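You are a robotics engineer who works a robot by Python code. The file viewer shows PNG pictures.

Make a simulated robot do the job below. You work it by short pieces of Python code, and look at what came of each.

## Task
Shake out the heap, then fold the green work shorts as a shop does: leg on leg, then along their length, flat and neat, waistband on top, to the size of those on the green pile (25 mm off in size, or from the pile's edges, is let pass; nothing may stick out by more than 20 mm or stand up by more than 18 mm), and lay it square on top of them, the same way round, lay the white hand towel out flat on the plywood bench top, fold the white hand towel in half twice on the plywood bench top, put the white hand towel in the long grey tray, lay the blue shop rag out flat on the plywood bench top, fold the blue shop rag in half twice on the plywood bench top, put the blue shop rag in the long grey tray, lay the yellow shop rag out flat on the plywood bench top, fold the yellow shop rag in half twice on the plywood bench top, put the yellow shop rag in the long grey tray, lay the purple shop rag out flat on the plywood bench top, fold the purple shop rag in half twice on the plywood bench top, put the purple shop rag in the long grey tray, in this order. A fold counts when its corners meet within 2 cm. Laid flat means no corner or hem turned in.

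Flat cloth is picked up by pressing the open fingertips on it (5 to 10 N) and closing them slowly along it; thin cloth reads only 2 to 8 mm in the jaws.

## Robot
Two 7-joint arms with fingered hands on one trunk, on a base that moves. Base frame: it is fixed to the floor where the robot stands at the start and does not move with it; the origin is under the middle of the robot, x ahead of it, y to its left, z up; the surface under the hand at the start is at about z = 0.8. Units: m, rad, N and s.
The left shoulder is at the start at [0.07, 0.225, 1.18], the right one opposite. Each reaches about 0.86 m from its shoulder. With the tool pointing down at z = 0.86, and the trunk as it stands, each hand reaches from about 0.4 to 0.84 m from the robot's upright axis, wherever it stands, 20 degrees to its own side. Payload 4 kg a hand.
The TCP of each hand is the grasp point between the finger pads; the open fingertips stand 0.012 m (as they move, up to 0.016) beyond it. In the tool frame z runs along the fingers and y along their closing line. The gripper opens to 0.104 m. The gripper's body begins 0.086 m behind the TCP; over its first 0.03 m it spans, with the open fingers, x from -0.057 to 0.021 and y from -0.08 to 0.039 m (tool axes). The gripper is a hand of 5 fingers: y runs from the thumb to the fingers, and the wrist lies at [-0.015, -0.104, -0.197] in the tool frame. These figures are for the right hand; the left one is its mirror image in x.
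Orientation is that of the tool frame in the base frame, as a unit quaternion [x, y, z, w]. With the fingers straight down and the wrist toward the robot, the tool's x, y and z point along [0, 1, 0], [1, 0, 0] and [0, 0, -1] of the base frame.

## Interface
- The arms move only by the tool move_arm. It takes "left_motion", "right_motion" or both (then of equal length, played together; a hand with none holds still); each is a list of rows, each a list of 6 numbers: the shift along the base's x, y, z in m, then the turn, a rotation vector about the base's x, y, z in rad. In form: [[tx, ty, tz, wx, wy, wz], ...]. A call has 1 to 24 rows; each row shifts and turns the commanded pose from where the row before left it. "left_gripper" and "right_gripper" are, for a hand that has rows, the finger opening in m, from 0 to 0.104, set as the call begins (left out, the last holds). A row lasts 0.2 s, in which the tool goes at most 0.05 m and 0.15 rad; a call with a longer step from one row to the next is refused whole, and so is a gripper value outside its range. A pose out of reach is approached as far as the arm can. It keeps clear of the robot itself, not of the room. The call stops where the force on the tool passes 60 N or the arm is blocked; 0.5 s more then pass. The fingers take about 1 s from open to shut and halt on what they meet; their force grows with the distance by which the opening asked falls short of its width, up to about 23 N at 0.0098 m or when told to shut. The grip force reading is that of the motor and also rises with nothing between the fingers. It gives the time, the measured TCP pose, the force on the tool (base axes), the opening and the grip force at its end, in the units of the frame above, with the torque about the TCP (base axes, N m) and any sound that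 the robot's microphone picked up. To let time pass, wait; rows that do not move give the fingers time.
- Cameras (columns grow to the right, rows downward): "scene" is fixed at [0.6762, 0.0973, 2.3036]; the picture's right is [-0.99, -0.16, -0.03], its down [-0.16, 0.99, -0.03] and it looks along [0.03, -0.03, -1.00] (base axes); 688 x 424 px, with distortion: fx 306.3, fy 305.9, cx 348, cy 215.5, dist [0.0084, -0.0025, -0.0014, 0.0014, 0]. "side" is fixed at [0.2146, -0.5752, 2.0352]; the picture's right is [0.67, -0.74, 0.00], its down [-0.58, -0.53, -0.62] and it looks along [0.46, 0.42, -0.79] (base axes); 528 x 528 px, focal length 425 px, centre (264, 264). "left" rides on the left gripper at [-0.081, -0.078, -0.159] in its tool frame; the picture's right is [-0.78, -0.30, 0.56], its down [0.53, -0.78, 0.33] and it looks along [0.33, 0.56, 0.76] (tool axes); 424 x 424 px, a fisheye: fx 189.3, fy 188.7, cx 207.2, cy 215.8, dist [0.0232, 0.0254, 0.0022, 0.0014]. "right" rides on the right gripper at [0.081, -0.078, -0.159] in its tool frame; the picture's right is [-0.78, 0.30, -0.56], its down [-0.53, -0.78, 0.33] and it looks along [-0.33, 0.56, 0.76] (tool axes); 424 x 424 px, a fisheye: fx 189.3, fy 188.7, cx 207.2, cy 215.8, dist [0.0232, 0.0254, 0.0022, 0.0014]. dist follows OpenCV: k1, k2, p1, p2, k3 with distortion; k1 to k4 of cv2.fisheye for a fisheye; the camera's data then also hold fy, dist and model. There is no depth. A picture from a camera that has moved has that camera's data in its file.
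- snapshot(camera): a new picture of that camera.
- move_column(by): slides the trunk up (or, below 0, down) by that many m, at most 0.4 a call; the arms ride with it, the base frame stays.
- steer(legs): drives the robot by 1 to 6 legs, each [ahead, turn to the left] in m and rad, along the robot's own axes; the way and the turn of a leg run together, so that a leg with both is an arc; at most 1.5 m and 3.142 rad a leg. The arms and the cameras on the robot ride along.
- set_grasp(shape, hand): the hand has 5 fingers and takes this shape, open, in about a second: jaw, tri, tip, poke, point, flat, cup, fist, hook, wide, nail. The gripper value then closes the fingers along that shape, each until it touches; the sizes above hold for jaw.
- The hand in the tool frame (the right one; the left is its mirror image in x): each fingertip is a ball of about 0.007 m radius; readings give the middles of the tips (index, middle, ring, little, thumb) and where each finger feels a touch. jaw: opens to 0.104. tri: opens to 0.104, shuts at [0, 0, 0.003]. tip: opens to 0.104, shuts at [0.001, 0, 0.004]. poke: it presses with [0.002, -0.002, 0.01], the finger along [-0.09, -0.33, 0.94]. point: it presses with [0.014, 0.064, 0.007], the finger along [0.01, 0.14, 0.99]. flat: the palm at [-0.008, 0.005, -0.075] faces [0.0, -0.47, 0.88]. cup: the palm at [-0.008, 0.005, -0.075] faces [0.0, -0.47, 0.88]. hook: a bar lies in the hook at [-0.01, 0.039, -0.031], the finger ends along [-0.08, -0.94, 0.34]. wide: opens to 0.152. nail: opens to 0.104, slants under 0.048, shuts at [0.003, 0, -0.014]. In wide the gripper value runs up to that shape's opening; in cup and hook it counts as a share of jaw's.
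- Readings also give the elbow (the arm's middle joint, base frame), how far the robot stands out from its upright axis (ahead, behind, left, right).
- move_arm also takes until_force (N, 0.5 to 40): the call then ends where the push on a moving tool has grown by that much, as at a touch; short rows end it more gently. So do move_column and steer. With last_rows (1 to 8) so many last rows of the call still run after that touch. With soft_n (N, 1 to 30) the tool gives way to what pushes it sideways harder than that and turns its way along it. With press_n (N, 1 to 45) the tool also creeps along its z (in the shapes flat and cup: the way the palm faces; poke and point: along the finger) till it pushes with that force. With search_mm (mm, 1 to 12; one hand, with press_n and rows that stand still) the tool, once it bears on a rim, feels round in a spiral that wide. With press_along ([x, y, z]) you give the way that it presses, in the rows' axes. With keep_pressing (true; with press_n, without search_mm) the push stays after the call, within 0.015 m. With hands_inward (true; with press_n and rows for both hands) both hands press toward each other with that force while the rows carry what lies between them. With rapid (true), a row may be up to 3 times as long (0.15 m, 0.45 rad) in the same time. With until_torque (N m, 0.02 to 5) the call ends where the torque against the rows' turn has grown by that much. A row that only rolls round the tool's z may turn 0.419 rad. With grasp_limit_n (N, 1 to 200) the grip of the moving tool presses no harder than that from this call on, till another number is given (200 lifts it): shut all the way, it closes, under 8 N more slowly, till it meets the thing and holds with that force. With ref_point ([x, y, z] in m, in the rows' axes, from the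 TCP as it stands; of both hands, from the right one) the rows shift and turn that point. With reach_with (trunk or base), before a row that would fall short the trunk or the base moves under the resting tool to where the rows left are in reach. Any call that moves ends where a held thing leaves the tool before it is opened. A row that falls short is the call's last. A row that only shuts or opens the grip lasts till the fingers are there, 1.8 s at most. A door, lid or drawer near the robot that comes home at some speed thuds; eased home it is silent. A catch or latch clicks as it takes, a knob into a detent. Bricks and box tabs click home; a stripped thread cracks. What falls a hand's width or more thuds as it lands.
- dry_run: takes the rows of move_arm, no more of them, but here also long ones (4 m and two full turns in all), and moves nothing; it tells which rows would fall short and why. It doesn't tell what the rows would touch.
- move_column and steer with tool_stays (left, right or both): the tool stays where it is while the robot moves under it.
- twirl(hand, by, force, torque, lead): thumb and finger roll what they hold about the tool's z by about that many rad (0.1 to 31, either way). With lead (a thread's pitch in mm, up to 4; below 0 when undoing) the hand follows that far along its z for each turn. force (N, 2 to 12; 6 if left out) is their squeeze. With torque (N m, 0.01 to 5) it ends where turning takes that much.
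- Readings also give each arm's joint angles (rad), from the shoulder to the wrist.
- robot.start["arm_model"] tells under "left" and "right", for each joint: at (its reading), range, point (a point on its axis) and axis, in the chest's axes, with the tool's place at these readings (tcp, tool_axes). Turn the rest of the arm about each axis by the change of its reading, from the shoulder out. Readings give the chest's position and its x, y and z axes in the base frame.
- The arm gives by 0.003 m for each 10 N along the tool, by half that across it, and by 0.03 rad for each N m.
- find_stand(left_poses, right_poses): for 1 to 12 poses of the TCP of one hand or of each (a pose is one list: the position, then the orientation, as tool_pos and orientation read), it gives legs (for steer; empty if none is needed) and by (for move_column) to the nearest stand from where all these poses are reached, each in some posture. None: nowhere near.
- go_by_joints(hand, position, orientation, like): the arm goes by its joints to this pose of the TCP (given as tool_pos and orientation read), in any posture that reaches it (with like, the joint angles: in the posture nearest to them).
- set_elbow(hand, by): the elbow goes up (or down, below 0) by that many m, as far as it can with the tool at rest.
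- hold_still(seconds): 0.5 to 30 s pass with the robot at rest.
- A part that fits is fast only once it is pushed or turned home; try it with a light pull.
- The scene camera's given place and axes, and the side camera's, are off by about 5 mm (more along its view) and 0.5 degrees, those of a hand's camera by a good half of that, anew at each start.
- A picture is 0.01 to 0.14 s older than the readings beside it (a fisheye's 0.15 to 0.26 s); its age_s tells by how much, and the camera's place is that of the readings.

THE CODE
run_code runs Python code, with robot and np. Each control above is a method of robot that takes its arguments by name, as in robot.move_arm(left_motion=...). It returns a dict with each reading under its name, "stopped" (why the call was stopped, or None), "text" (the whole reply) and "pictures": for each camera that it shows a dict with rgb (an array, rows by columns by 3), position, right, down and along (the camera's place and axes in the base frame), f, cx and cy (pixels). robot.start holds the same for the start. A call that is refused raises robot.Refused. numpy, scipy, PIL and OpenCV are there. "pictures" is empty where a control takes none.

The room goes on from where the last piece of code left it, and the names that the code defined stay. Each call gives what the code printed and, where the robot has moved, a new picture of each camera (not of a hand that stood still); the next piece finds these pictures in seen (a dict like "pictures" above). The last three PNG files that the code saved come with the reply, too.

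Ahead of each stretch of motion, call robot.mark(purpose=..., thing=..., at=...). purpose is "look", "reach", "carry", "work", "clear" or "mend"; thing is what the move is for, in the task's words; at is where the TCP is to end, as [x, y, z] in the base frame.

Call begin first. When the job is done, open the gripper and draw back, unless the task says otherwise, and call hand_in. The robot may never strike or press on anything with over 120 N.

Request:
begin()

```text
The code runs in /workdir/runs/start0.
t: 0.0
left_tool_pos: [0.4796, 0.3793, 1.1132]
left_orientation: [0.707, 0.708, 0.001, -0.001]
left_contact_force: [0.2, -1.8, 0.3]
left_ft_torque: [-0.02, -0.01, 0.0]
left_width: 0.1036
left_finger_force: 0.1
left_shape: jaw
left_fingertips: [[-0.0057, 0.0578, 0.0031], [0.0114, 0.0593, 0.0037], [0.028, 0.06, 0.0013], [0.0431, 0.0563, -0.0195], [0.0002, -0.0596, 0.0021]]
left_joint angles: [0.813, 1.087, -0.126, 2.032, 1.161, -1.827, 0.478]
left_elbow: [0.1986, 0.5137, 1.0867]
right_tool_pos: [0.5994, -0.1411, 1.1693]
right_orientation: [0.707, 0.707, 0.0, 0.0]
right_contact_force: [0.2, -1.5, -0.4]
right_ft_torque: [0.01, 0.01, 0.02]
right_width: 0.1036
right_finger_force: 0.0
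right_shape: jaw
right_fingertips: [[0.0059, 0.0582, 0.0028], [-0.0109, 0.0581, 0.0046], [-0.0276, 0.0594, -0.0004], [-0.0434, 0.0573, -0.0192], [0.0008, -0.0598, 0.0019]]
right_joint angles: [1.649, 0.565, -1.093, 1.623, -2.039, 1.728, -2.236]
right_elbow: [0.3569, -0.3864, 1.2121]
trunk travel left (down, up): [-0.675, 0.265]
robot x, y, heading: [0.0015, -0.0014, -0.003]
stands out: [0.676, 0.27, 0.595, 0.465]
chest position: [0.0011, -0.0004, 1.1791]
chest axes: [[1.0, 0.0, -0.0002], [0.0, 1.0, -0.0001], [0.0002, 0.0001, 1.0]]
at 0 s; pictures: scene, right, left, side
```

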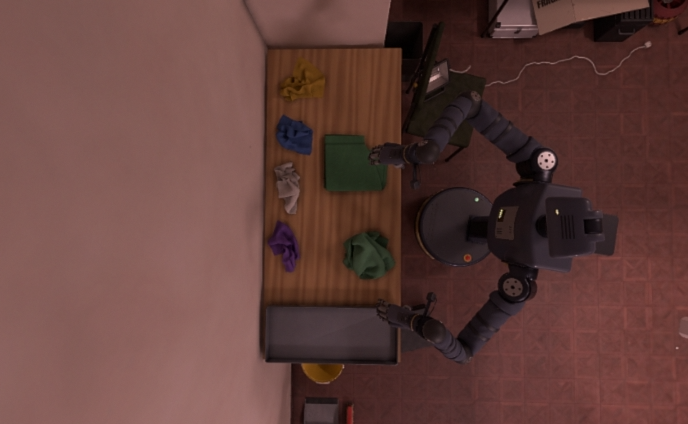

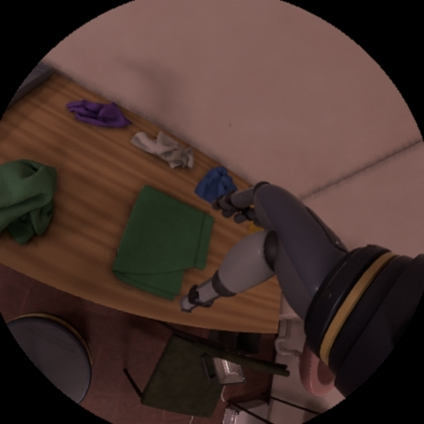

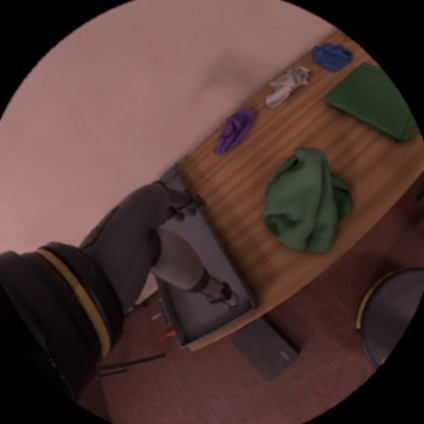

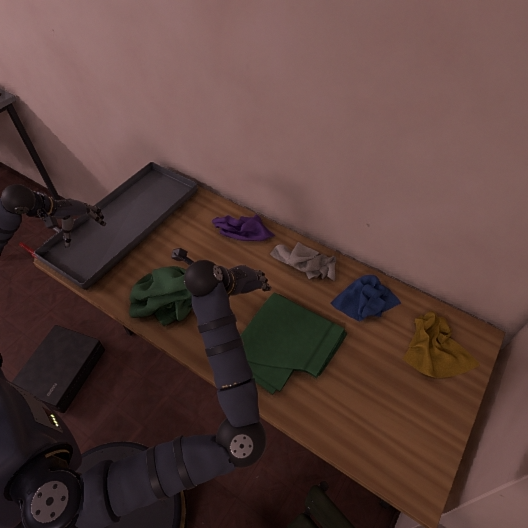

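```python
import numpy as np, cv2, os
from PIL import Image
from scipy.spatial.transform import Rotation as R
print(robot.start.keys())
for k,v in robot.start['pictures'].items():
    print(k,{a:(b if a!='rgb' else b.shape) for a,b in v.items()})
print(robot.start['arm_model'])
print(os.getcwd())
```

```text
dict_keys(['stopped', 'text', 't', 'left_tool_pos', 'left_orientation', 'left_contact_force', 'left_ft_torque', 'left_width', 'left_finger_force', 'left_shape', 'left_fingertips', 'left_joint angles', 'left_elbow', 'right_tool_pos', 'right_orientation', 'right_contact_force', 'right_ft_torque', 'right_width', 'right_finger_force', 'right_shape', 'right_fingertips', 'right_joint angles', 'right_elbow', 'trunk travel left (down, up)', 'robot x, y, heading', 'stands out', 'chest position', 'chest axes', 'pictures', 'arm_model'])
scene {'position': array([0.6762, 0.0973, 2.3036]), 'right': array([-0.9874, -0.1559, -0.0261]), 'down': array([-0.1551,  0.9874, -0.0307]), 'along': array([ 0.0306, -0.0263, -0.9992]), 'f': 306.3, 'cx': 348.0, 'cy': 215.5, 'fy': 305.9, 'dist': array([ 0.0084, -0.0025, -0.0014,  0.0014,  0.    ]), 'model': 'radial', 'age_s': 0.028, 'rgb': (424, 688, 3)}
right {'position': array([ 0.5232, -0.0602,  1.3277]), 'right': array([ 0.2975, -0.7756,  0.5568]), 'down': array([-0.7764, -0.5359, -0.3316]), 'along': array([ 0.5556, -0.3336, -0.7616]), 'f': 189.3, 'cx': 207.2, 'cy': 215.8, 'fy': 188.7, 'dist': array([0.0232, 0.0254, 0.0022, 0.0014]), 'model': 'fisheye', 'age_s': 0.209, 'rgb': (424, 424, 3)}
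left {'position': array([0.4011, 0.2978, 1.2725]), 'right': array([-0.2956, -0.7763, -0.5568]), 'down': array([-0.7766,  0.5347, -0.3331]), 'along': array([ 0.5562,  0.3339, -0.761 ]), 'f': 189.3, 'cx': 207.2, 'cy': 215.8, 'fy': 188.7, 'dist': array([0.0232, 0.0254, 0.0022, 0.0014]), 'model': 'fisheye', 'age_s': 0.171, 'rgb': (424, 424, 3)}
side {'position': array([ 0.2146, -0.5752,  2.0352]), 'right': array([ 0.6733, -0.7394,  0.    ]), 'down': array([-0.5804, -0.5286, -0.6195]), 'along': array([ 0.458 ,  0.4171, -0.785 ]), 'f': 424.9, 'cx': 264.0, 'cy': 264.0, 'age_s': 0.046, 'rgb': (528, 528, 3)}
{'left': {'at': [0.81367, 1.08699, -0.12531, 2.03069, 1.16047, -1.82806, 0.47822], 'range': [[-1.15192, 2.96706], [-0.40143, 2.56563], [-2.56563, 2.56563], [0.03491, 2.51327], [-2.86234, 2.86234], [-2.00713, 2.00713], [-3.00197, 3.00197]], 'point': [[0.0698, 0.1549, 0.0001], [0.0698, 0.2249, 0.0001], [0.1033, 0.3125, -0.0315], [0.1966, 0.5158, -0.0924], [0.2623, 0.487, -0.021], [0.3745, 0.3932, 0.1308], [0.4076, 0.3932, 0.0869]], 'axis': [[0.0, -1.0, -0.0001], [0.6867, -0.0001, 0.727], [-0.3382, -0.8852, 0.3194], [0.5526, -0.4615, -0.694], [-0.5325, 0.4451, -0.7199], [-0.3675, -0.8878, -0.2771], [-0.6019, -0.0001, 0.7985]], 'slides': [False, False, False, False, False, False, False], 'tcp': [0.479, 0.3782, -0.0664], 'tool_axes': [[-0.0001, 1.0, 0.0], [1.0, 0.0001, 0.0002], [0.0002, 0.0, -1.0]]}, 'right': {'at': [1.64986, 0.56549, -1.09223, 1.62351, -2.03889, 1.72823, -2.23664], 'range': [[-1.15192, 2.96706], [-0.40143, 2.56563], [-2.56563, 2.56563], [0.03491, 2.51327], [-2.86234, 2.86234], [-2.00713, 2.00713], [-3.00197, 3.00197]], 'point': [[0.0698, -0.1551, 0.0001], [0.0698, -0.2251, 0.0001], [0.1531, -0.2782, 0.0067], [0.3563, -0.387, 0.032], [0.4125, -0.3198, 0.0828], [0.4953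, -0.1561, 0.1866], [0.5284, -0.1561, 0.1427]], 'axis': [[0.0, -1.0, -0.0001], [0.0792, 0.0001, -0.9969], [0.8417, -0.5359, 0.0668], [-0.3162, -0.3888, 0.8653], [0.3927, 0.7766, 0.4925], [-0.628, 0.6177, -0.4734], [0.602, 0.0001, -0.7985]], 'slides': [False, False, False, False, False, False, False], 'tcp': [0.5998, -0.1411, -0.0106], 'tool_axes': [[0.0, 1.0, 0.0001], [1.0, 0.0, 0.0002], [0.0002, 0.0001, -1.0]]}}
/workdir/runs/start0
at 0 s; pictures: none, as the robot has not moved
```

```python
def proj(cam,P):
    P=np.asarray(P,float).reshape(-1,3)
    d=P-cam['position']
    X=np.stack([d@cam['right'],d@cam['down'],d@cam['along']],1)
    fx=cam['f'];fy=cam.get('fy',fx)
    m=cam.get('model')
    if m=='fisheye':
        r=np.hypot(X[:,0],X[:,1]);th=np.arctan2(r,X[:,2]);k=cam['dist']
        td=th*(1+k[0]*th**2+k[1]*th**4+k[2]*th**6+k[3]*th**8)
        s=td/np.maximum(r,1e-9)
        x=X[:,0]*s;y=X[:,1]*s
    else:
        z=np.where(X[:,2]>1e-3,X[:,2],1e-3)
        x=X[:,0]/z;y=X[:,1]/z
        if m=='radial':
            k1,k2,p1,p2,k3=cam['dist'];r2=x*x+y*y
            a=1+k1*r2+k2*r2*r2+k3*r2**3
            x,y=x*a+2*p1*x*y+p2*(r2+2*x*x),y*a+p1*(r2+2*y*y)+2*p2*x*y
    return np.stack([cam['cx']+fx*x,cam['cy']+fy*y],1)
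def ray(cam,u,v):
    fx=cam['f'];fy=cam.get('fy',fx);m=cam.get('model')
    x=(u-cam['cx'])/fx;y=(v-cam['cy'])/fy
    if m=='fisheye':
        td=np.hypot(x,y);k=cam['dist'];th=td
        for i in range(30):
            f=th*(1+k[0]*th**2+k[1]*th**4+k[2]*th**6+k[3]*th**8)-td
            th-=f/(1+3*k[0]*th**2+5*k[1]*th**4+7*k[2]*th**6+9*k[3]*th**8)
        s=np.sin(th)/max(td,1e-9);X=np.array([x*s,y*s,np.cos(th)])
    else:
        if m=='radial':
            p=cv2.undistortPoints(np.array([[[u,v]]],float),np.array([[fx,0,cam['cx']],[0,fy,cam['cy']],[0,0,1]]),np.array(cam['dist'])).ravel();x,y=p
        X=np.array([x,y,1.])
    d=X[0]*cam['right']+X[1]*cam['down']+X[2]*cam['along']
    return d/np.linalg.norm(d)
def hit(cam,u,v,z=0.8):
    d=ray(cam,u,v);t=(z-cam['position'][2])/d[2];return cam['position']+t*d
def tri(obs):
    A=np.zeros((3,3));b=np.zeros(3)
    for c,u,v in obs:
        d=ray(c,u,v);M=np.eye(3)-np.outer(d,d);A+=M;b+=M@c['position']
    p=np.linalg.solve(A,b)
    return p,[float(np.linalg.norm(np.cross(p-c['position'],ray(c,u,v)))) for c,u,v in obs]
def bright(im,g=1.5):
    return (255*np.clip((im/255.)*g,0,1)**0.8).astype(np.uint8)
def top(cam,x0=0.38,x1=1.18,y0=-0.8,y1=0.85,z=0.8,s=700,grid=0.1,g=1.5):
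    # picture: up = +x, left = +y
    W=int((y1-y0)*s);H=int((x1-x0)*s)
    yy,xx=np.meshgrid(y1-(np.arange(W)+.5)/s,x1-(np.arange(H)+.5)/s)
    uv=proj(cam,np.stack([xx.ravel(),yy.ravel(),np.full(xx.size,z)],1)).astype(np.float32)
    im=cv2.remap(np.ascontiguousarray(cam['rgb']),uv[:,0].reshape(H,W),uv[:,1].reshape(H,W),cv2.INTER_CUBIC)
    im=bright(im,g)
    if grid:
        ov=im.copy()
        for x in np.arange(np.ceil(x0/grid)*grid,x1,grid):
            r=int((x1-x)*s);cv2.line(ov,(0,r),(W,r),(255,255,255),1)
        for y in np.arange(np.ceil(y0/grid)*grid,y1,grid):
            c=int((y1-y)*s);cv2.line(ov,(c,0),(c,H),(255,255,255),1)
        im=cv2.addWeighted(ov,0.25,im,0.75,0)
        for x in np.arange(np.ceil(x0/grid)*grid,x1,grid):
            r=int((x1-x)*s);cv2.putText(im,'%.2f'%x,(2,r-2),0,0.4,(0,255,255),1)
        for y in np.arange(np.ceil(y0/grid)*grid,y1,grid):
            c=int((y1-y)*s);cv2.putText(im,'%.2f'%y,(c+2,12),0,0.4,(0,255,255),1)
    return im
def save(im,n): Image.fromarray(im).save(n+'.png')
def crop(cam,u0,v0,u1,v1,k=4,g=1.5):
    return bright(cv2.resize(np.ascontiguousarray(cam['rgb'][v0:v1,u0:u1]),None,fx=k,fy=k,interpolation=cv2.INTER_CUBIC),g)
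P0=robot.start['pictures']
save(top(P0['scene']),'a');save(top(P0['side']),'b');save(top(P0['right']),'c')
```

```text
at 0 s; pictures: a.png, b.png, c.png
```

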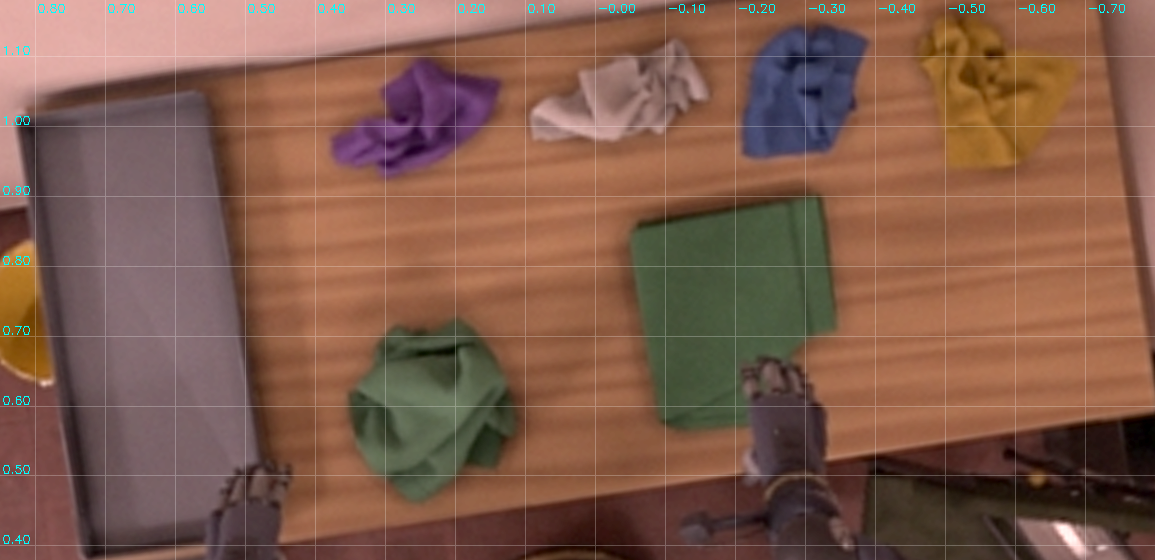

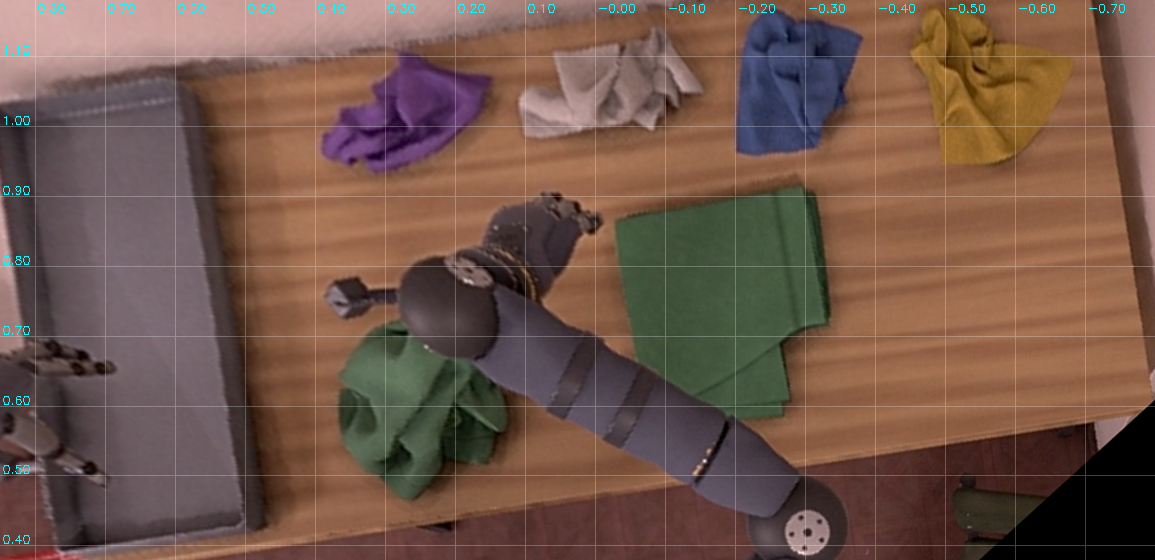

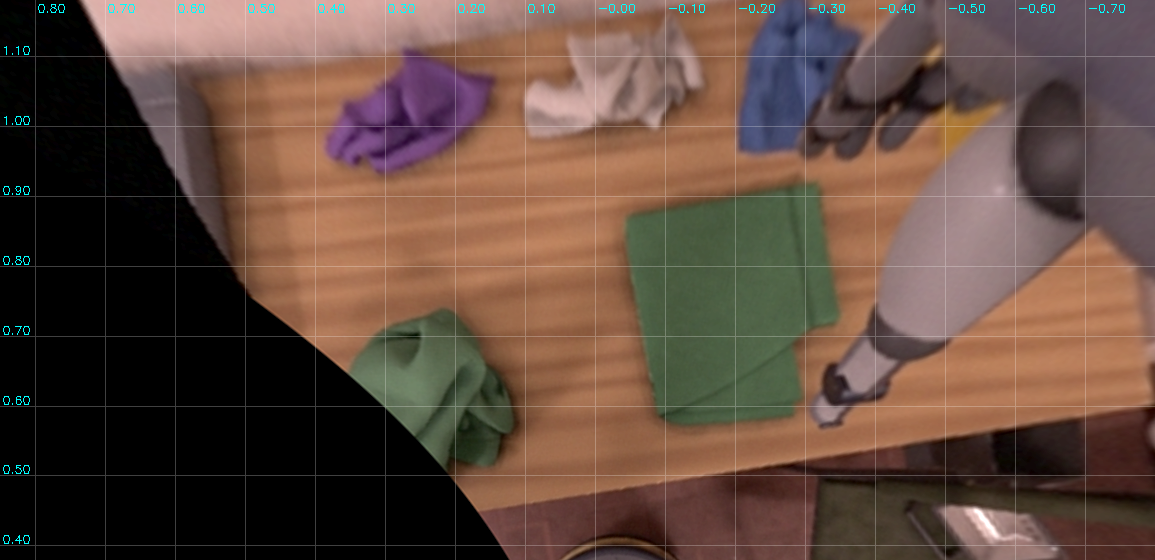

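```python
a=np.hstack([top(P0[c],0.5,0.98,-0.42,0.05,z=0.815,s=1100,g=2.2,grid=0.05) for c in ['scene','side','right']])
save(a,'a')
a=np.hstack([top(P0[c],0.4,0.8,0.05,0.45,z=0.83,s=1200,g=2.2,grid=0.05) for c in ['scene','side','left']])
save(a,'b')
save(np.hstack([crop(P0['side'],220,270,370,410,5,2.4),crop(P0['right'],90,170,240,310,5,2.4)]),'c')
```

```text
at 0 s; pictures: a.png, b.png, c.png
```

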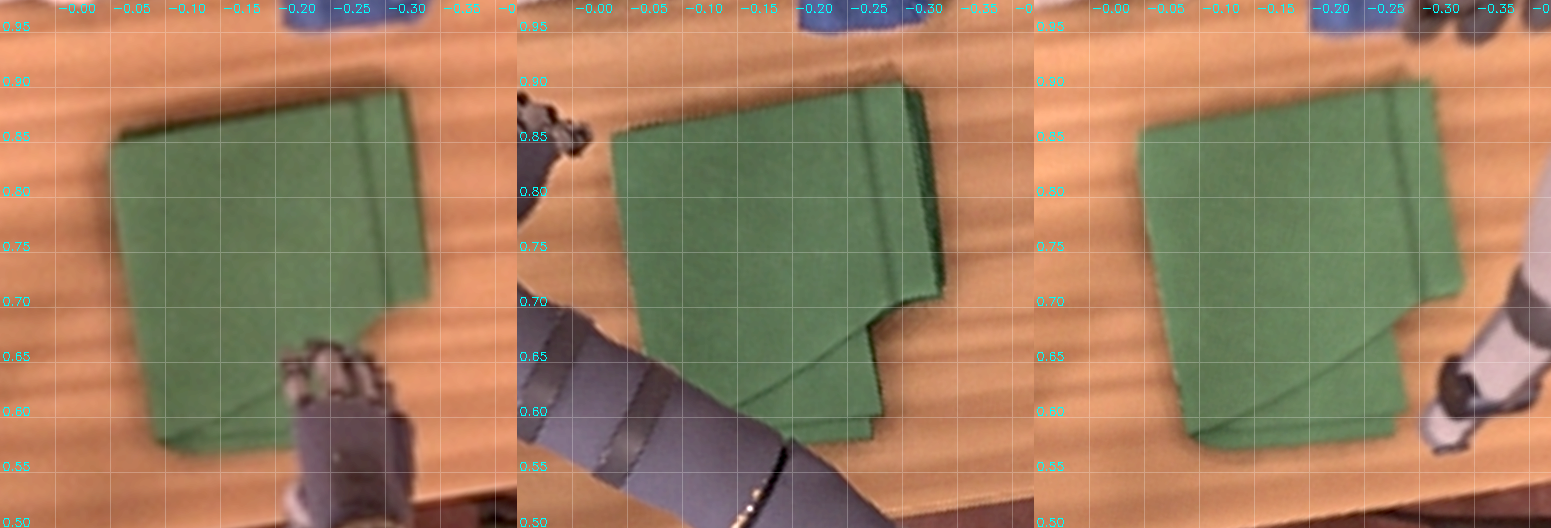

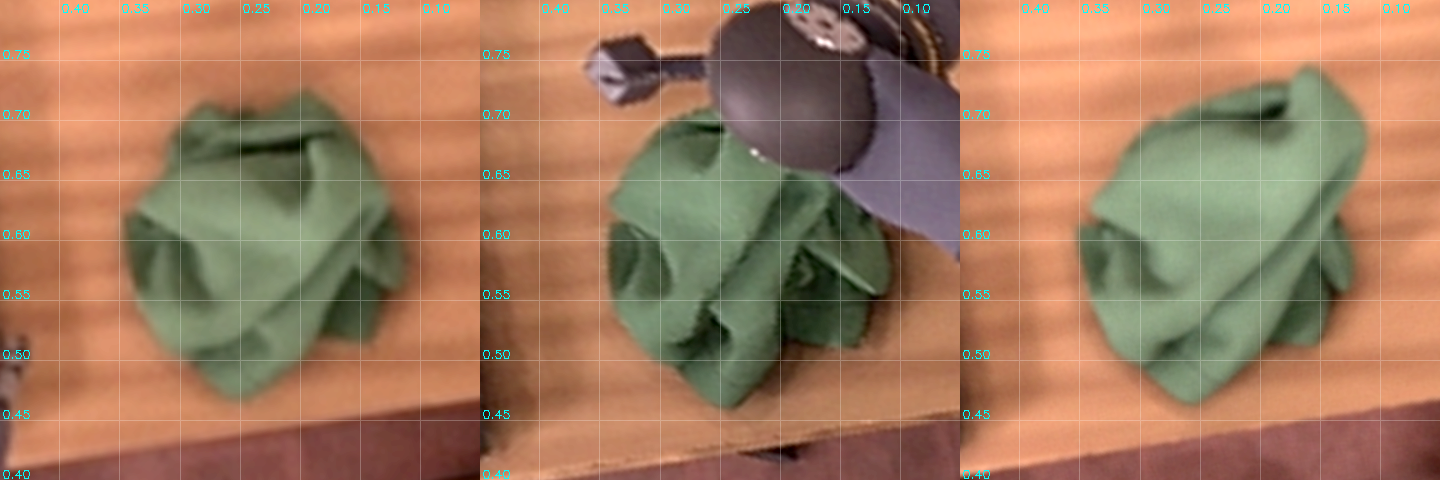

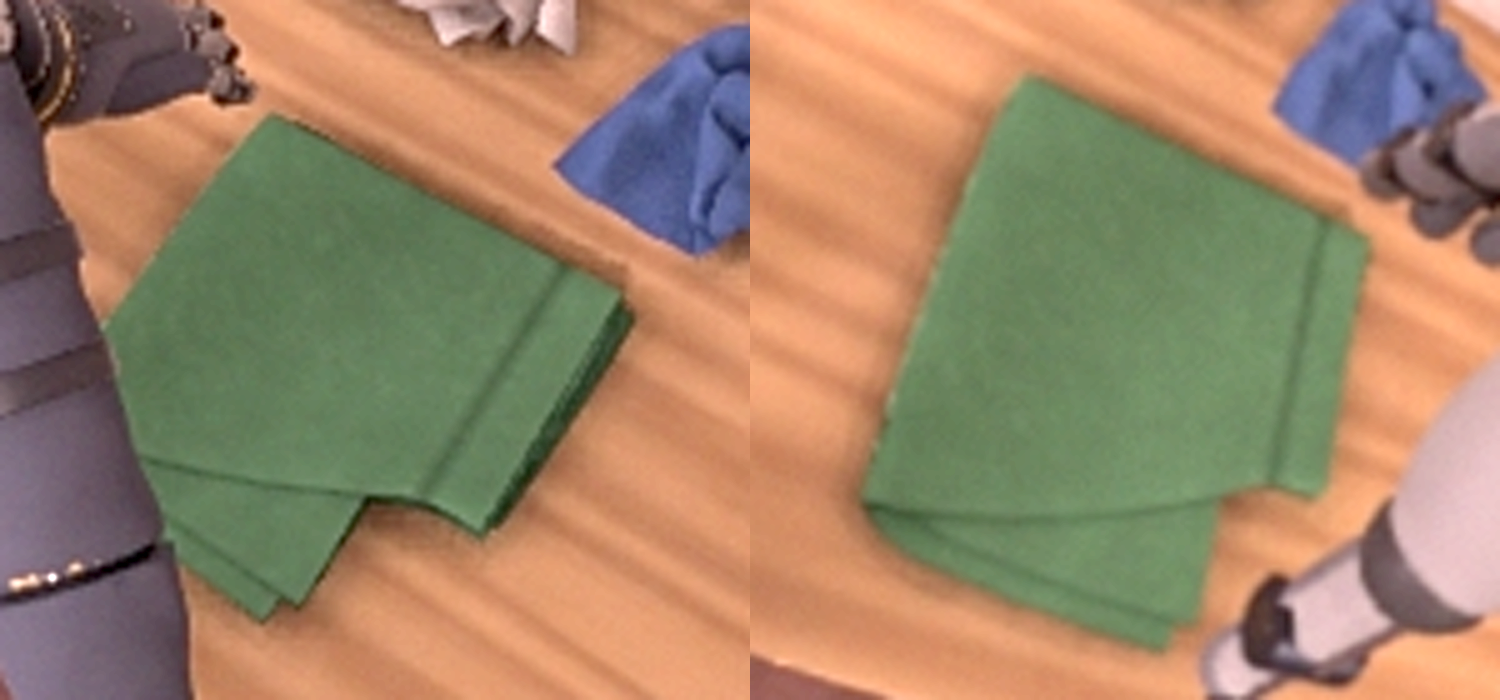

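```python
save(np.hstack([crop(P0['side'],115,250,215,340,8,2.6),crop(P0['left'],255,140,365,260,6,2.2)]),'a')
save(np.hstack([crop(P0['scene'],330,220,410,290,10,2.4),crop(P0['right'],0,150,70,250,7,2.2)]),'b')
# bench corners
print(tri([(P0['scene'],401.5,48),(P0['side'],440,528)]))
print(tri([(P0['scene'],267.5,47.5),(P0['side'],504,331)]))
for c,uv in [('scene',(401.5,48)),('scene',(267.5,47.5)),('scene',(401,300)),('scene',(264,300))]:
    print(hit(P0[c],*uv))
save(crop(P0['side'],0,100,528,528,2,2.2),'c')
```

```text
(array([ 0.59739683, -0.79472019,  0.82529494]), [0.00790184183002094, 0.007901841830021258])
(array([ 1.23867577, -0.69246659,  0.82984656]), [0.004124655353420232, 0.004124655353420328])
[ 0.59063518 -0.80323636  0.8       ]
[ 1.25338929 -0.71224268  0.8       ]
[0.40457706 0.42337522 0.8       ]
[1.06511692 0.53244447 0.8       ]
at 0 s; pictures: a.png, b.png, c.png
```

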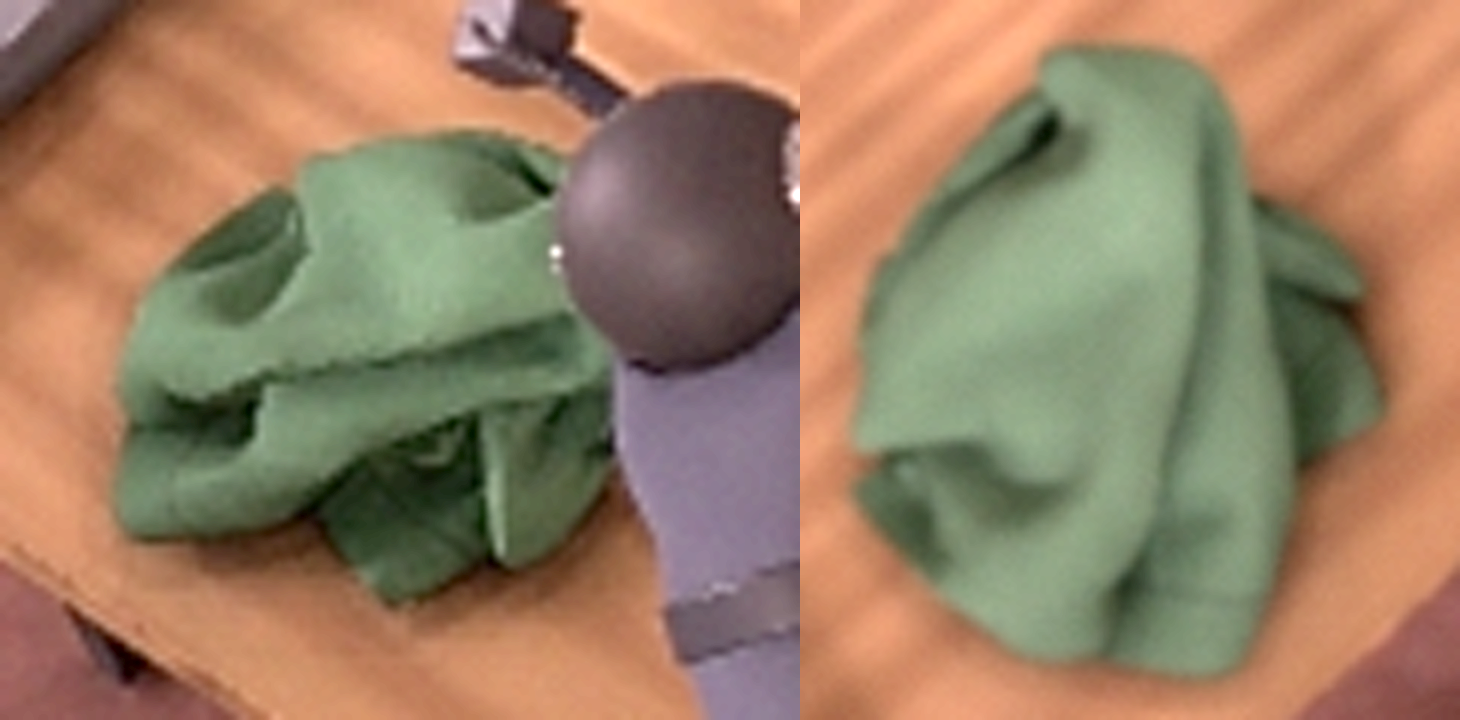

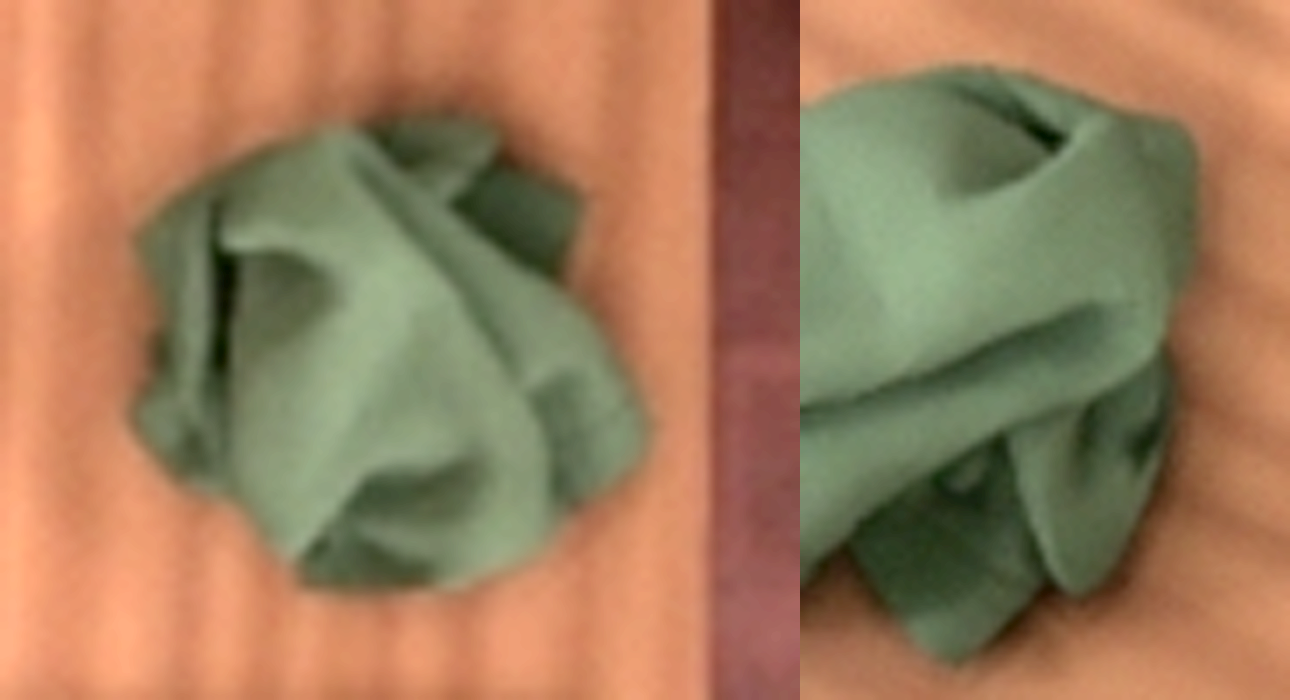

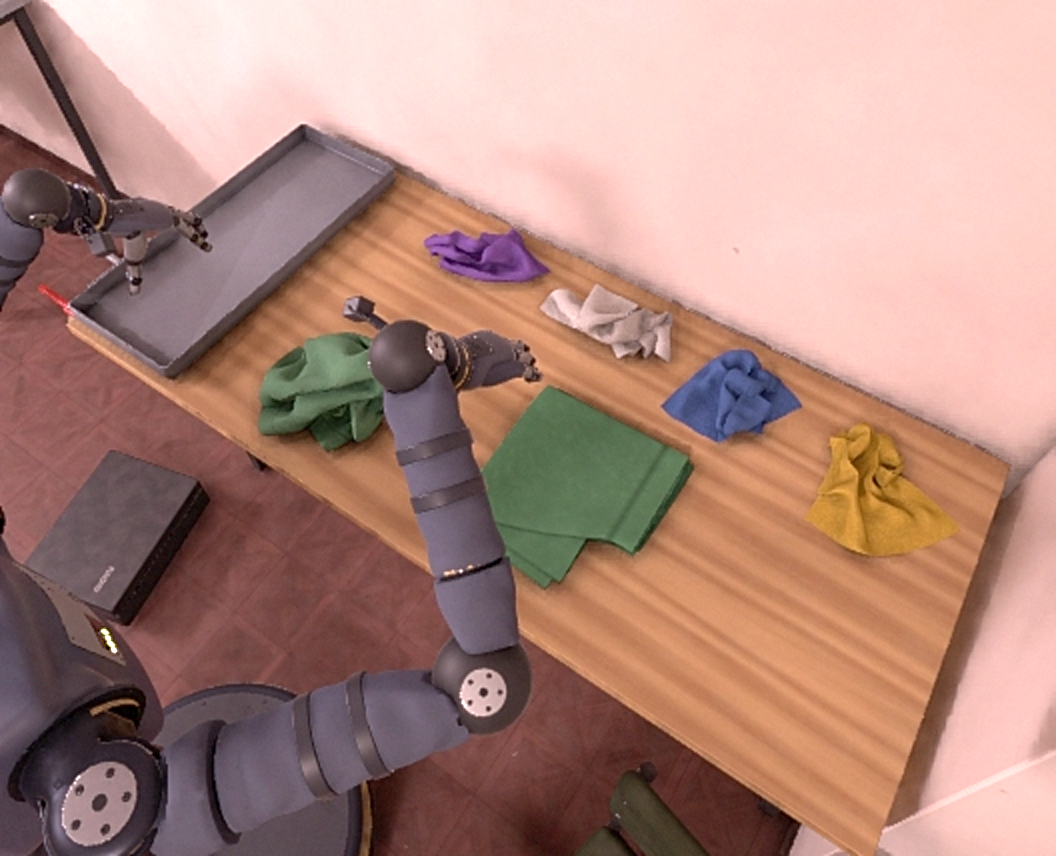

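```python
TH=0.150
Rb=R.from_euler('z',TH)
def B(u,v,z): return Rb.apply([u,v,z])     # bench -> base
def Bi(p): return Rb.inv().apply(p)
def cp(u0,v0,k,x,y,xo=0): return (u0+((x-xo)+.5)/k-.5, v0+(y+.5)/k-.5)
# C1
o=[(P0['side'],*cp(115,250,8,388,606)),(P0['left'],*cp(255,140,6,1382,428,800)),(P0['scene'],*cp(330,220,10,585,195)),(P0['right'],*cp(0,150,7,955,663,800))]
p,e=tri(o);print('C1',p,Bi(p),np.round(e,4))
o=[(P0['side'],*cp(115,250,8,122,532)),(P0['left'],*cp(255,140,6,1238,675,800)),(P0['scene'],*cp(330,220,10,652,430))]
p,e=tri(o);print('C2',p,Bi(p),np.round(e,4))
o=[(P0['side'],*cp(115,250,8,505,568)),(P0['left'],*cp(255,140,6,1365,298,800)),(P0['scene'],*cp(330,220,10,498,135)),(P0['right'],*cp(0,150,7,1080,597,800))]
p,e=tri(o);print('C3',p,Bi(p),np.round(e,4))
# pile corners
for nm,s,r in [('farleft',(272,114),(1030,74)),('farright',(620,294),(1369,236)),('wbnear',(483,538),(1320,499)),('hem1',(297,605),(1198,627)),('hem2',(262,622),(1165,650))]:
    p,e=tri([(P0['side'],*cp(220,270,5,*s)),(P0['right'],*cp(90,170,5,*r,750))]);print(nm,Bi(p).round(4),np.round(e,4))
for uv in [(128,332),(385,505)]: print('foot',Bi(hit(P0['side'],*uv,0)))
def topb(cam,u0=0.4,u1=1.18,v0=-0.92,v1=0.72,z=0.8,s=700,grid=0.1,g=1.6):
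    W=int((v1-v0)*s);H=int((u1-u0)*s)
    vv,uu=np.meshgrid(v1-(np.arange(W)+.5)/s,u1-(np.arange(H)+.5)/s)
    uv=proj(cam,Rb.apply(np.stack([uu.ravel(),vv.ravel(),np.full(uu.size,z)],1))).astype(np.float32)
    im=cv2.remap(np.ascontiguousarray(cam['rgb']),uv[:,0].reshape(H,W),uv[:,1].reshape(H,W),cv2.INTER_CUBIC)
    if g: im=bright(im,g)
    if grid:
        ov=im.copy()
        us=np.arange(np.ceil(u0/grid-1e-6)*grid,u1,grid);vs=np.arange(np.ceil(v0/grid-1e-6)*grid,v1,grid)
        for x in us: r=int((u1-x)*s);cv2.line(ov,(0,r),(W,r),(255,255,255),1)
        for y in vs: c=int((v1-y)*s);cv2.line(ov,(c,0),(c,H),(255,255,255),1)
        im=cv2.addWeighted(ov,0.25,im,0.75,0)
        for x in us: r=int((u1-x)*s);cv2.putText(im,'%.2f'%x,(2,r-2),0,0.4,(0,255,255),1)
        for y in vs: c=int((v1-y)*s);cv2.putText(im,'%.2f'%y,(c+2,12),0,0.4,(0,255,255),1)
    return im
save(topb(P0['scene']),'a');save(topb(P0['side']),'b')
```

```text
C1 [0.51446924 0.14570723 0.80671434] [0.53046652 0.06718977 0.80671434] [0.0041 0.0041 0.0054 0.0036]
C2 [0.46239363 0.25196699 0.81619565] [0.49485493 0.18003844 0.81619565] [0.0023 0.0027 0.0046]
C3 [0.55967152 0.12029478 0.81310596] [0.57136364 0.03530774 0.81310596] [0.0044 0.0026 0.002  0.0048]
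farleft [ 0.8277 -0.1736  0.8401] [0.0006 0.0006]
farright [ 0.8419 -0.433   0.829 ] [0.0014 0.0014]
wbnear [ 0.6524 -0.4401  0.8187] [0.0017 0.0017]
hem1 [ 0.5522 -0.3717  0.8286] [0.0026 0.0026]
hem2 [ 0.5351 -0.3587  0.8203] [0.0027 0.0027]
foot [0.66253423 0.64317547 0.        ]
foot [ 0.66889427 -0.85178143  0.        ]
at 0 s; pictures: a.png, b.png
```

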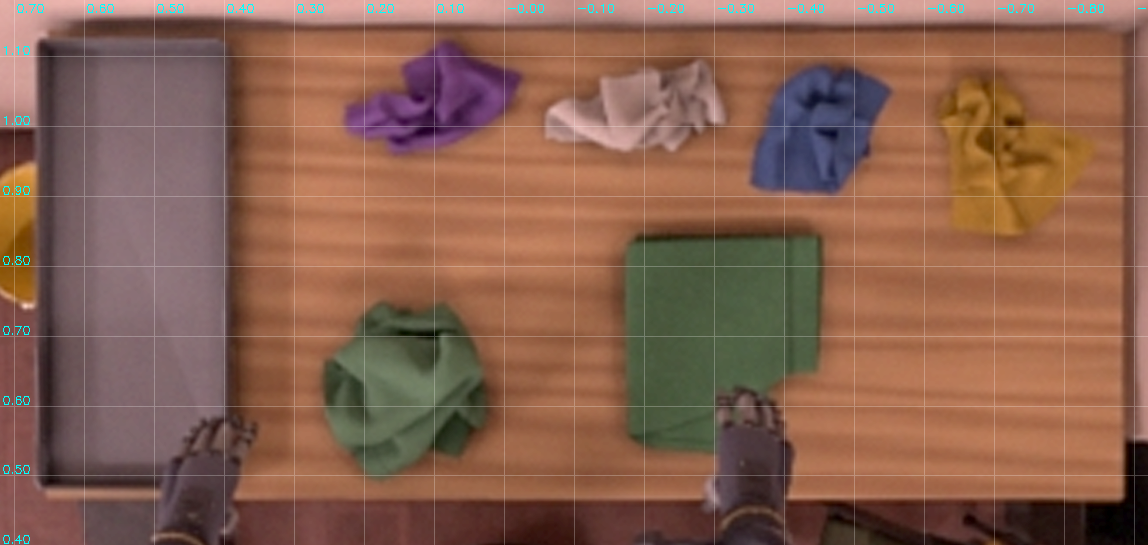

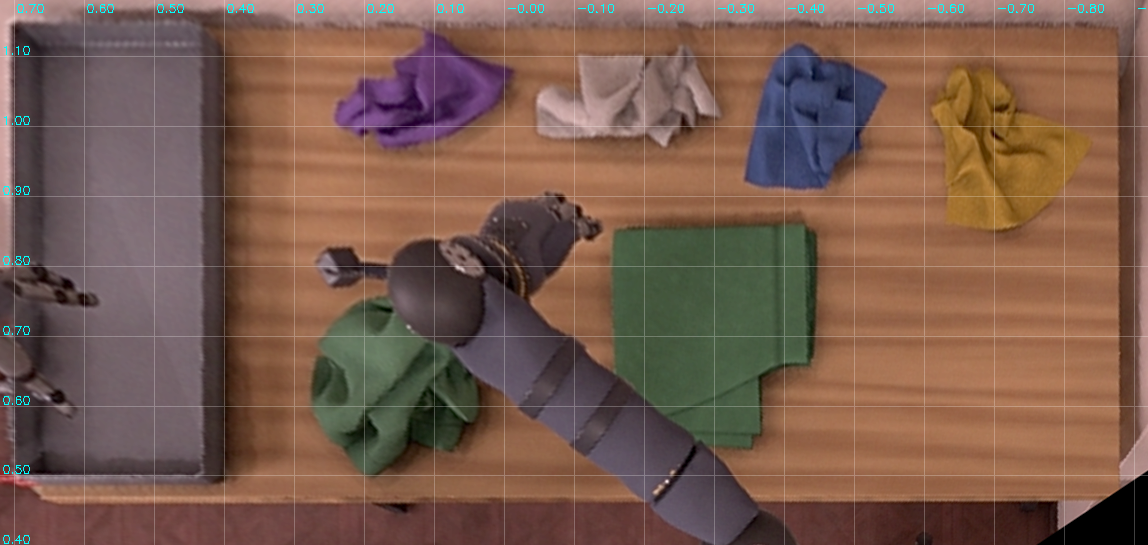

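```python
from scipy.interpolate import PchipInterpolator, CubicSpline
from scipy.spatial.transform import Slerp
from scipy.optimize import least_squares
R0=R.from_matrix(np.array([[0,1,0],[1,0,0],[0,0,-1.]]).T)
def ori(yaw=0,pitch=0,roll=0):
    # degrees; yaw of tool y from the bench's u; pitch>0: fingers lean toward +tool y; roll>0: fingers lean toward +tool x
    return R.from_euler('z',TH+np.radians(yaw))*R0*R.from_euler('x',-np.radians(pitch))*R.from_euler('y',np.radians(roll))
AM=robot.start['arm_model']
def fk(h,q,all_=False):
    m=AM[h];Rr=np.eye(3);t=np.zeros(3);pts=[]
    for i in range(7):
        a=np.array(m['axis'][i]);a/=np.linalg.norm(a);p=np.array(m['point'][i]);pts.append(Rr@p+t)
        d=q[i]-m['at'][i];K=np.array([[0,-a[2],a[1]],[a[2],0,-a[0]],[-a[1],a[0],0]])
        Ri=np.eye(3)+np.sin(d)*K+(1-np.cos(d))*K@K
        t=Rr@(p-Ri@p)+t;Rr=Rr@Ri
    P=Rr@np.array(m['tcp'])+t;M=Rr@np.array(m['tool_axes']).T
    return (P,M,np.array(pts)) if all_ else (P,M)
def ik(h,p,M,q0,margin=0.05):
    rg=np.array(AM[h]['range']);lo=rg[:,0]+margin;hi=rg[:,1]-margin
    q0=np.clip(q0,lo+1e-3,hi-1e-3)
    def f(q):
        P,N=fk(h,q);return np.r_[(P-p),0.2*cv2.Rodrigues(N@M.T)[0].ravel(),0.002*(q-q0)]
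    s=least_squares(f,q0,bounds=(lo,hi),max_nfev=40)
    return s.x,np.linalg.norm(s.fun[:6])
last=robot.start
def pose(h): return np.array(last[h+'_tool_pos']),R.from_quat(last[h+'_orientation'])
cmd={h:pose(h) for h in('left','right')}
def rep(r=None):
    r=r or last
    print('t',r['t'],'stopped',r['stopped'],'base',r.get('robot x, y, heading'),'chest z',r['chest position'][2])
    for h in('left','right'):
        p=Bi(r[h+'_tool_pos']);M=(Rb.inv()*R.from_quat(r[h+'_orientation'])).as_matrix()
        print(' ',h,'uvz',p.round(4),'yaw %.0f'%np.degrees(np.arctan2(M[1,1],M[0,1])),'z',M[:,2].round(2),'F',r[h+'_contact_force'],'w',r[h+'_width'],'g',r[h+'_finger_force'],'q',np.round(r[h+'_joint angles'],2),'el',Bi(r[h+'_elbow']).round(2))
def plan(W,step=0.04,astep=0.12,ease=True,start=None,nmin=1):
    # W: hand -> list of (uvz, Rotation or None)
    st=start or cmd
    P={};Q={}
    for h,w in W.items():
        P[h]=[st[h][0]];Q[h]=[st[h][1]]
        for p,r in w:
            P[h].append(P[h][-1] if p is None else B(*p));Q[h].append(Q[h][-1] if r is None else r)
    n=len(next(iter(P.values())))
    T=[0]
    for i in range(1,n):
        T.append(T[-1]+max(0.05,*[max(np.linalg.norm(P[h][i]-P[h][i-1])/step,(Q[h][i]*Q[h][i-1].inv()).magnitude()/astep) for h in W]))
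    T=np.array(T);N=max(nmin,int(np.ceil(T[-1]))+(1 if ease and T[-1]>2 else 0))
    while True:
        w=np.ones(N)
        if ease and N>=4: w[0]=0.55;w[-1]=0.45
        s=np.r_[0,np.cumsum(w)]/w.sum()*T[-1];s[-1]=T[-1];s=np.clip(s,0,T[-1])
        rows={};ok=True
        for h in W:
            pp=PchipInterpolator(T,np.array(P[h]))(s);rr=Slerp(T,R.concatenate(Q[h]))(s)
            rows[h]=np.hstack([np.diff(pp,axis=0),(rr[1:]*rr[:-1].inv()).as_rotvec()])
            if np.linalg.norm(rows[h][:,:3],axis=1).max()>max(0.0495,step*1.25 if step>0.05 else 0) or np.linalg.norm(rows[h][:,3:],axis=1).max()>max(0.149,astep*1.2 if astep>0.15 else 0): ok=False
        if ok: return rows
        N+=1
def sync(hs=('left','right')):
    for h in hs: cmd[h]=pose(h)
def send(rows,grip=None,**kw):
    global last
    a={h+'_motion':np.asarray(r).tolist() for h,r in rows.items()}
    for h,g in (grip or {}).items(): a[h+'_gripper']=g
    last=robot.move_arm(**a,**kw)
    for h,r in rows.items():
        p,q=cmd[h]
        for x in np.asarray(r): p=p+x[:3];q=R.from_rotvec(x[3:])*q
        cmd[h]=(p,q);mp,mq=pose(h)
        if last['stopped'] or any(k in kw for k in('press_n','until_force','soft_n')):
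            cmd[h]=(mp,q if (q*mq.inv()).magnitude()<0.03 else mq)
        elif np.linalg.norm(mp-p)>0.006 or (q*mq.inv()).magnitude()>0.05:
            print('!! off',h,Bi(mp-p).round(4),round((q*mq.inv()).magnitude(),3));print(last['text'][:400]);cmd[h]=(mp,mq)
    return last
def go(L=None,Rt=None,gl=None,gr=None,step=0.04,astep=0.12,ease=True,dry=False,nmin=1,**kw):
    W={}
    if L: W['left']=L
    if Rt: W['right']=Rt
    rows=plan(W,step,astep,ease,nmin=nmin);N=len(next(iter(rows.values())))
    if dry:
        if N>24:
            k=int(np.ceil(N/24));rr={}
            for h,r in rows.items():
                rr[h]=[]
                for i in range(0,N,k):
                    q=R.identity()
                    for x in r[i:i+k]: q=R.from_rotvec(x[3:])*q
                    rr[h].append(np.r_[r[i:i+k,:3].sum(0),q.as_rotvec()])
            rows=rr
        d=robot.dry_run(**{h+'_motion':np.asarray(r).tolist() for h,r in rows.items()});print('dry',N,d['text']);return d
    g={}
    if gl is not None: g['left']=gl
    if gr is not None: g['right']=gr
    k=int(np.ceil(N/24));m=int(np.ceil(N/k))
    for i in range(0,N,m):
        send({h:r[i:i+m] for h,r in rows.items()},g if i==0 else None,**kw)
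        if last['stopped']: print('STOP',last['stopped']);break
    return last
def mark(p,t,uvz): robot.mark(purpose=p,thing=t,at=[float(round(x,3)) for x in B(*uvz)])
def snap(c): return robot.snapshot(camera=c)['pictures'][c]
def here(h): return Bi(cmd[h][0])
# reach map (chest frame), table at z=0.81
import time;t0=time.time()
for ch in (1.18,1.08):
  for yaw in (0,-45,-90,45):
    s=''
    for v in (-0.2,0.0,0.2,0.4):
        q=np.array(AM['left']['at']);ok=[]
        M=(R.from_euler('z',np.radians(yaw))*R0).as_matrix()
        q,e=ik('left',np.array([0.55,v,0.81-ch]),M,q);qm=q.copy()
        for us in (np.arange(0.55,0.96,0.02),np.arange(0.55,0.15,-0.02)):
            q=qm.copy();b=None
            for u in us:
                q,e=ik('left',np.array([u,v,0.81-ch]),M,q)
                if e>0.002: break
                b=round(u,2)
            ok.append(b)
        s+=' v=%.1f:%s..%s'%(v,ok[1],ok[0])
    print(ch,yaw,s)
print(time.time()-t0)
```

```text
1.18 0  v=-0.2:0.17..0.57 v=0.0:0.17..0.75 v=0.2:0.37..0.79 v=0.4:0.17..0.75
1.18 -45  v=-0.2:0.17..0.63 v=0.0:0.25..0.73 v=0.2:0.31..0.75 v=0.4:0.17..0.69
1.18 -90  v=-0.2:0.17..0.57 v=0.0:0.19..0.65 v=0.2:0.23..0.67 v=0.4:0.17..0.59
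1.18 45  v=-0.2:None..None v=0.0:0.17..0.69 v=0.2:0.31..0.75 v=0.4:0.31..0.75
1.08 0  v=-0.2:0.33..0.61 v=0.0:0.29..0.77 v=0.2:0.43..0.81 v=0.4:0.33..0.77
1.08 -45  v=-0.2:0.17..0.65 v=0.0:0.33..0.75 v=0.2:0.37..0.77 v=0.4:0.17..0.71
1.08 -90  v=-0.2:0.17..0.59 v=0.0:0.27..0.67 v=0.2:0.29..0.67 v=0.4:0.17..0.63
1.08 45  v=-0.2:None..None v=0.0:0.33..0.71 v=0.2:0.39..0.77 v=0.4:0.37..0.77
38.991295337677
at 0 s; pictures: none, as the robot has not moved
```

```python
L=[((0.51,0.20,0.94),ori(15))];Rt=[((0.54,-0.07,0.96),ori(30))]
go(L,Rt,dry=True)
mark('reach','green work shorts',(0.51,0.20,0.94))
go(L,Rt,gl=0.07,gr=0.06);rep()
print(last['text'])
```

```text
dry 8 every row is in reach
left fingertips at the last pose, as now bent (base frame): [[0.53, 0.291, 0.937], [0.524, 0.307, 0.936], [0.518, 0.323, 0.94], [0.509, 0.335, 0.959], [0.42, 0.25, 0.939]]
right fingertips at the last pose, as now bent (base frame): [[0.586, 0.052, 0.957], [0.598, 0.04, 0.956], [0.608, 0.027, 0.96], [0.616, 0.014, 0.979], [0.499, -0.025, 0.958]]
t 2.1 stopped None base [0.0015, -0.0014, -0.003] chest z 1.1791
  left uvz [0.5105 0.1994 0.9392] yaw 15 z [ 0.  0. -1.] F [0.2, 1.2, -0.8] w 0.0701 g 0.0 q [ 0.58  0.87 -0.55  2.27  0.53 -1.84  1.16] el [0.27 0.43 1.  ]
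  right uvz [ 0.5413 -0.071   0.9591] yaw 30 z [-0.01 -0.   -1.  ] F [-1.0, 0.7, -0.8] w 0.0613 g 0.0 q [ 1.29  0.45 -1.29  1.78 -2.15  1.24 -2.52] el [ 0.31 -0.4   1.1 ]
t: 2.1
left_tool_pos: [0.475, 0.2735, 0.9392]
left_orientation: [0.549, 0.836, 0.0, 0.0]
left_contact_force: [0.2, 1.2, -0.8]
left_ft_torque: [-0.01, 0.02, 0.0]
left_width: 0.0701
left_finger_force: 0.0
left_shape: jaw
left_fingertips: [[-0.0062, 0.0415, 0.0039], [0.0108, 0.0415, 0.0033], [0.0268, 0.0428, 0.0002], [0.043, 0.0432, -0.0127], [0.0003, -0.0432, 0.0027]]
left_joint angles: [0.576, 0.871, -0.546, 2.274, 0.531, -1.843, 1.155]
left_elbow: [0.2042, 0.4692, 1.0023]
right_tool_pos: [0.5458, 0.0107, 0.9591]
right_orientation: [0.432, 0.902, -0.003, -0.001]
right_contact_force: [-1.0, 0.7, -0.8]
right_ft_torque: [-0.01, -0.01, -0.04]
right_width: 0.0613
right_finger_force: 0.0
right_shape: jaw
right_fingertips: [[0.0062, 0.0374, 0.0042], [-0.0107, 0.0371, 0.0047], [-0.0272, 0.0382, 0.0007], [-0.0424, 0.0405, -0.0128], [0.0002, -0.0371, 0.003]]
right_joint angles: [1.288, 0.447, -1.29, 1.775, -2.154, 1.236, -2.525]
right_elbow: [0.3663, -0.3512, 1.0994]
left joints allow a turn about the tool's z of: [4.363, -1.396]
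right joints allow a turn about the tool's z of: [3.142, -0.349]
trunk travel left (down, up): [-0.675, 0.265]
robot x, y, heading: [0.0015, -0.0014, -0.003]
stands out: [0.619, 0.27, 0.549, 0.418]
chest position: [0.0009, -0.0002, 1.1791]
chest axes: [[1.0, 0.0, 0.0], [0.0, 1.0, -0.0002], [0.0, 0.0002, 1.0]]
at 2 s; pictures: scene, right, left, side
```

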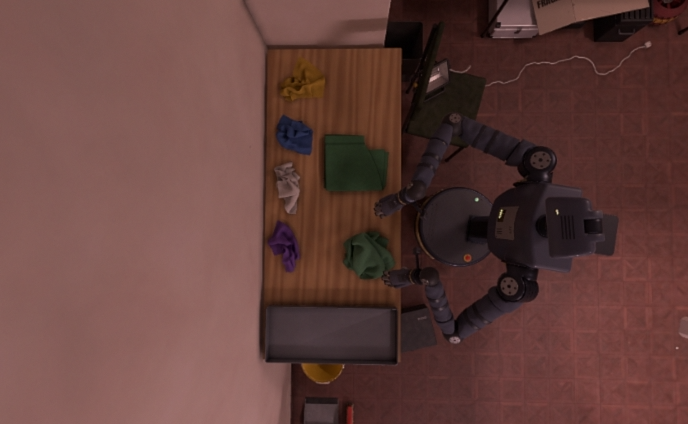

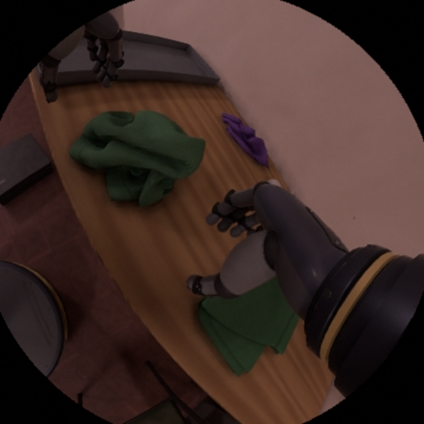

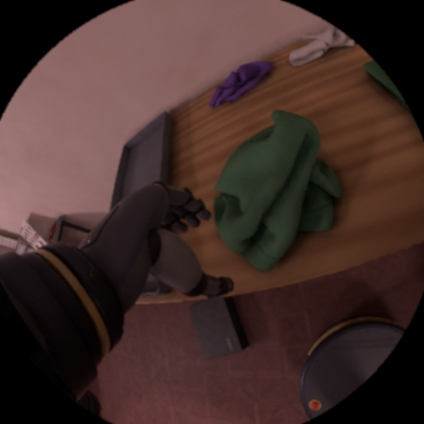

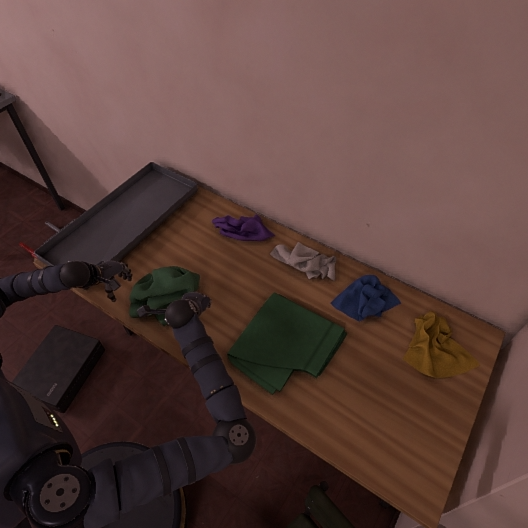

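```python
save(np.hstack([crop(seen['left'],205,105,350,280,5,2.6),crop(seen['right'],60,70,215,245,5,2.8)]),'a')
def enh(im,lo=1,hi=99):
    g=im[...,1].astype(np.uint8);return cv2.cvtColor(cv2.createCLAHE(4.0,(4,4)).apply(g),cv2.COLOR_GRAY2RGB)
save(np.hstack([enh(crop(seen['left'],205,105,350,280,5,2.6)),enh(crop(seen['right'],60,70,215,245,5,2.8))]),'b')
```

```text
at 2 s; pictures: a.png, b.png
```

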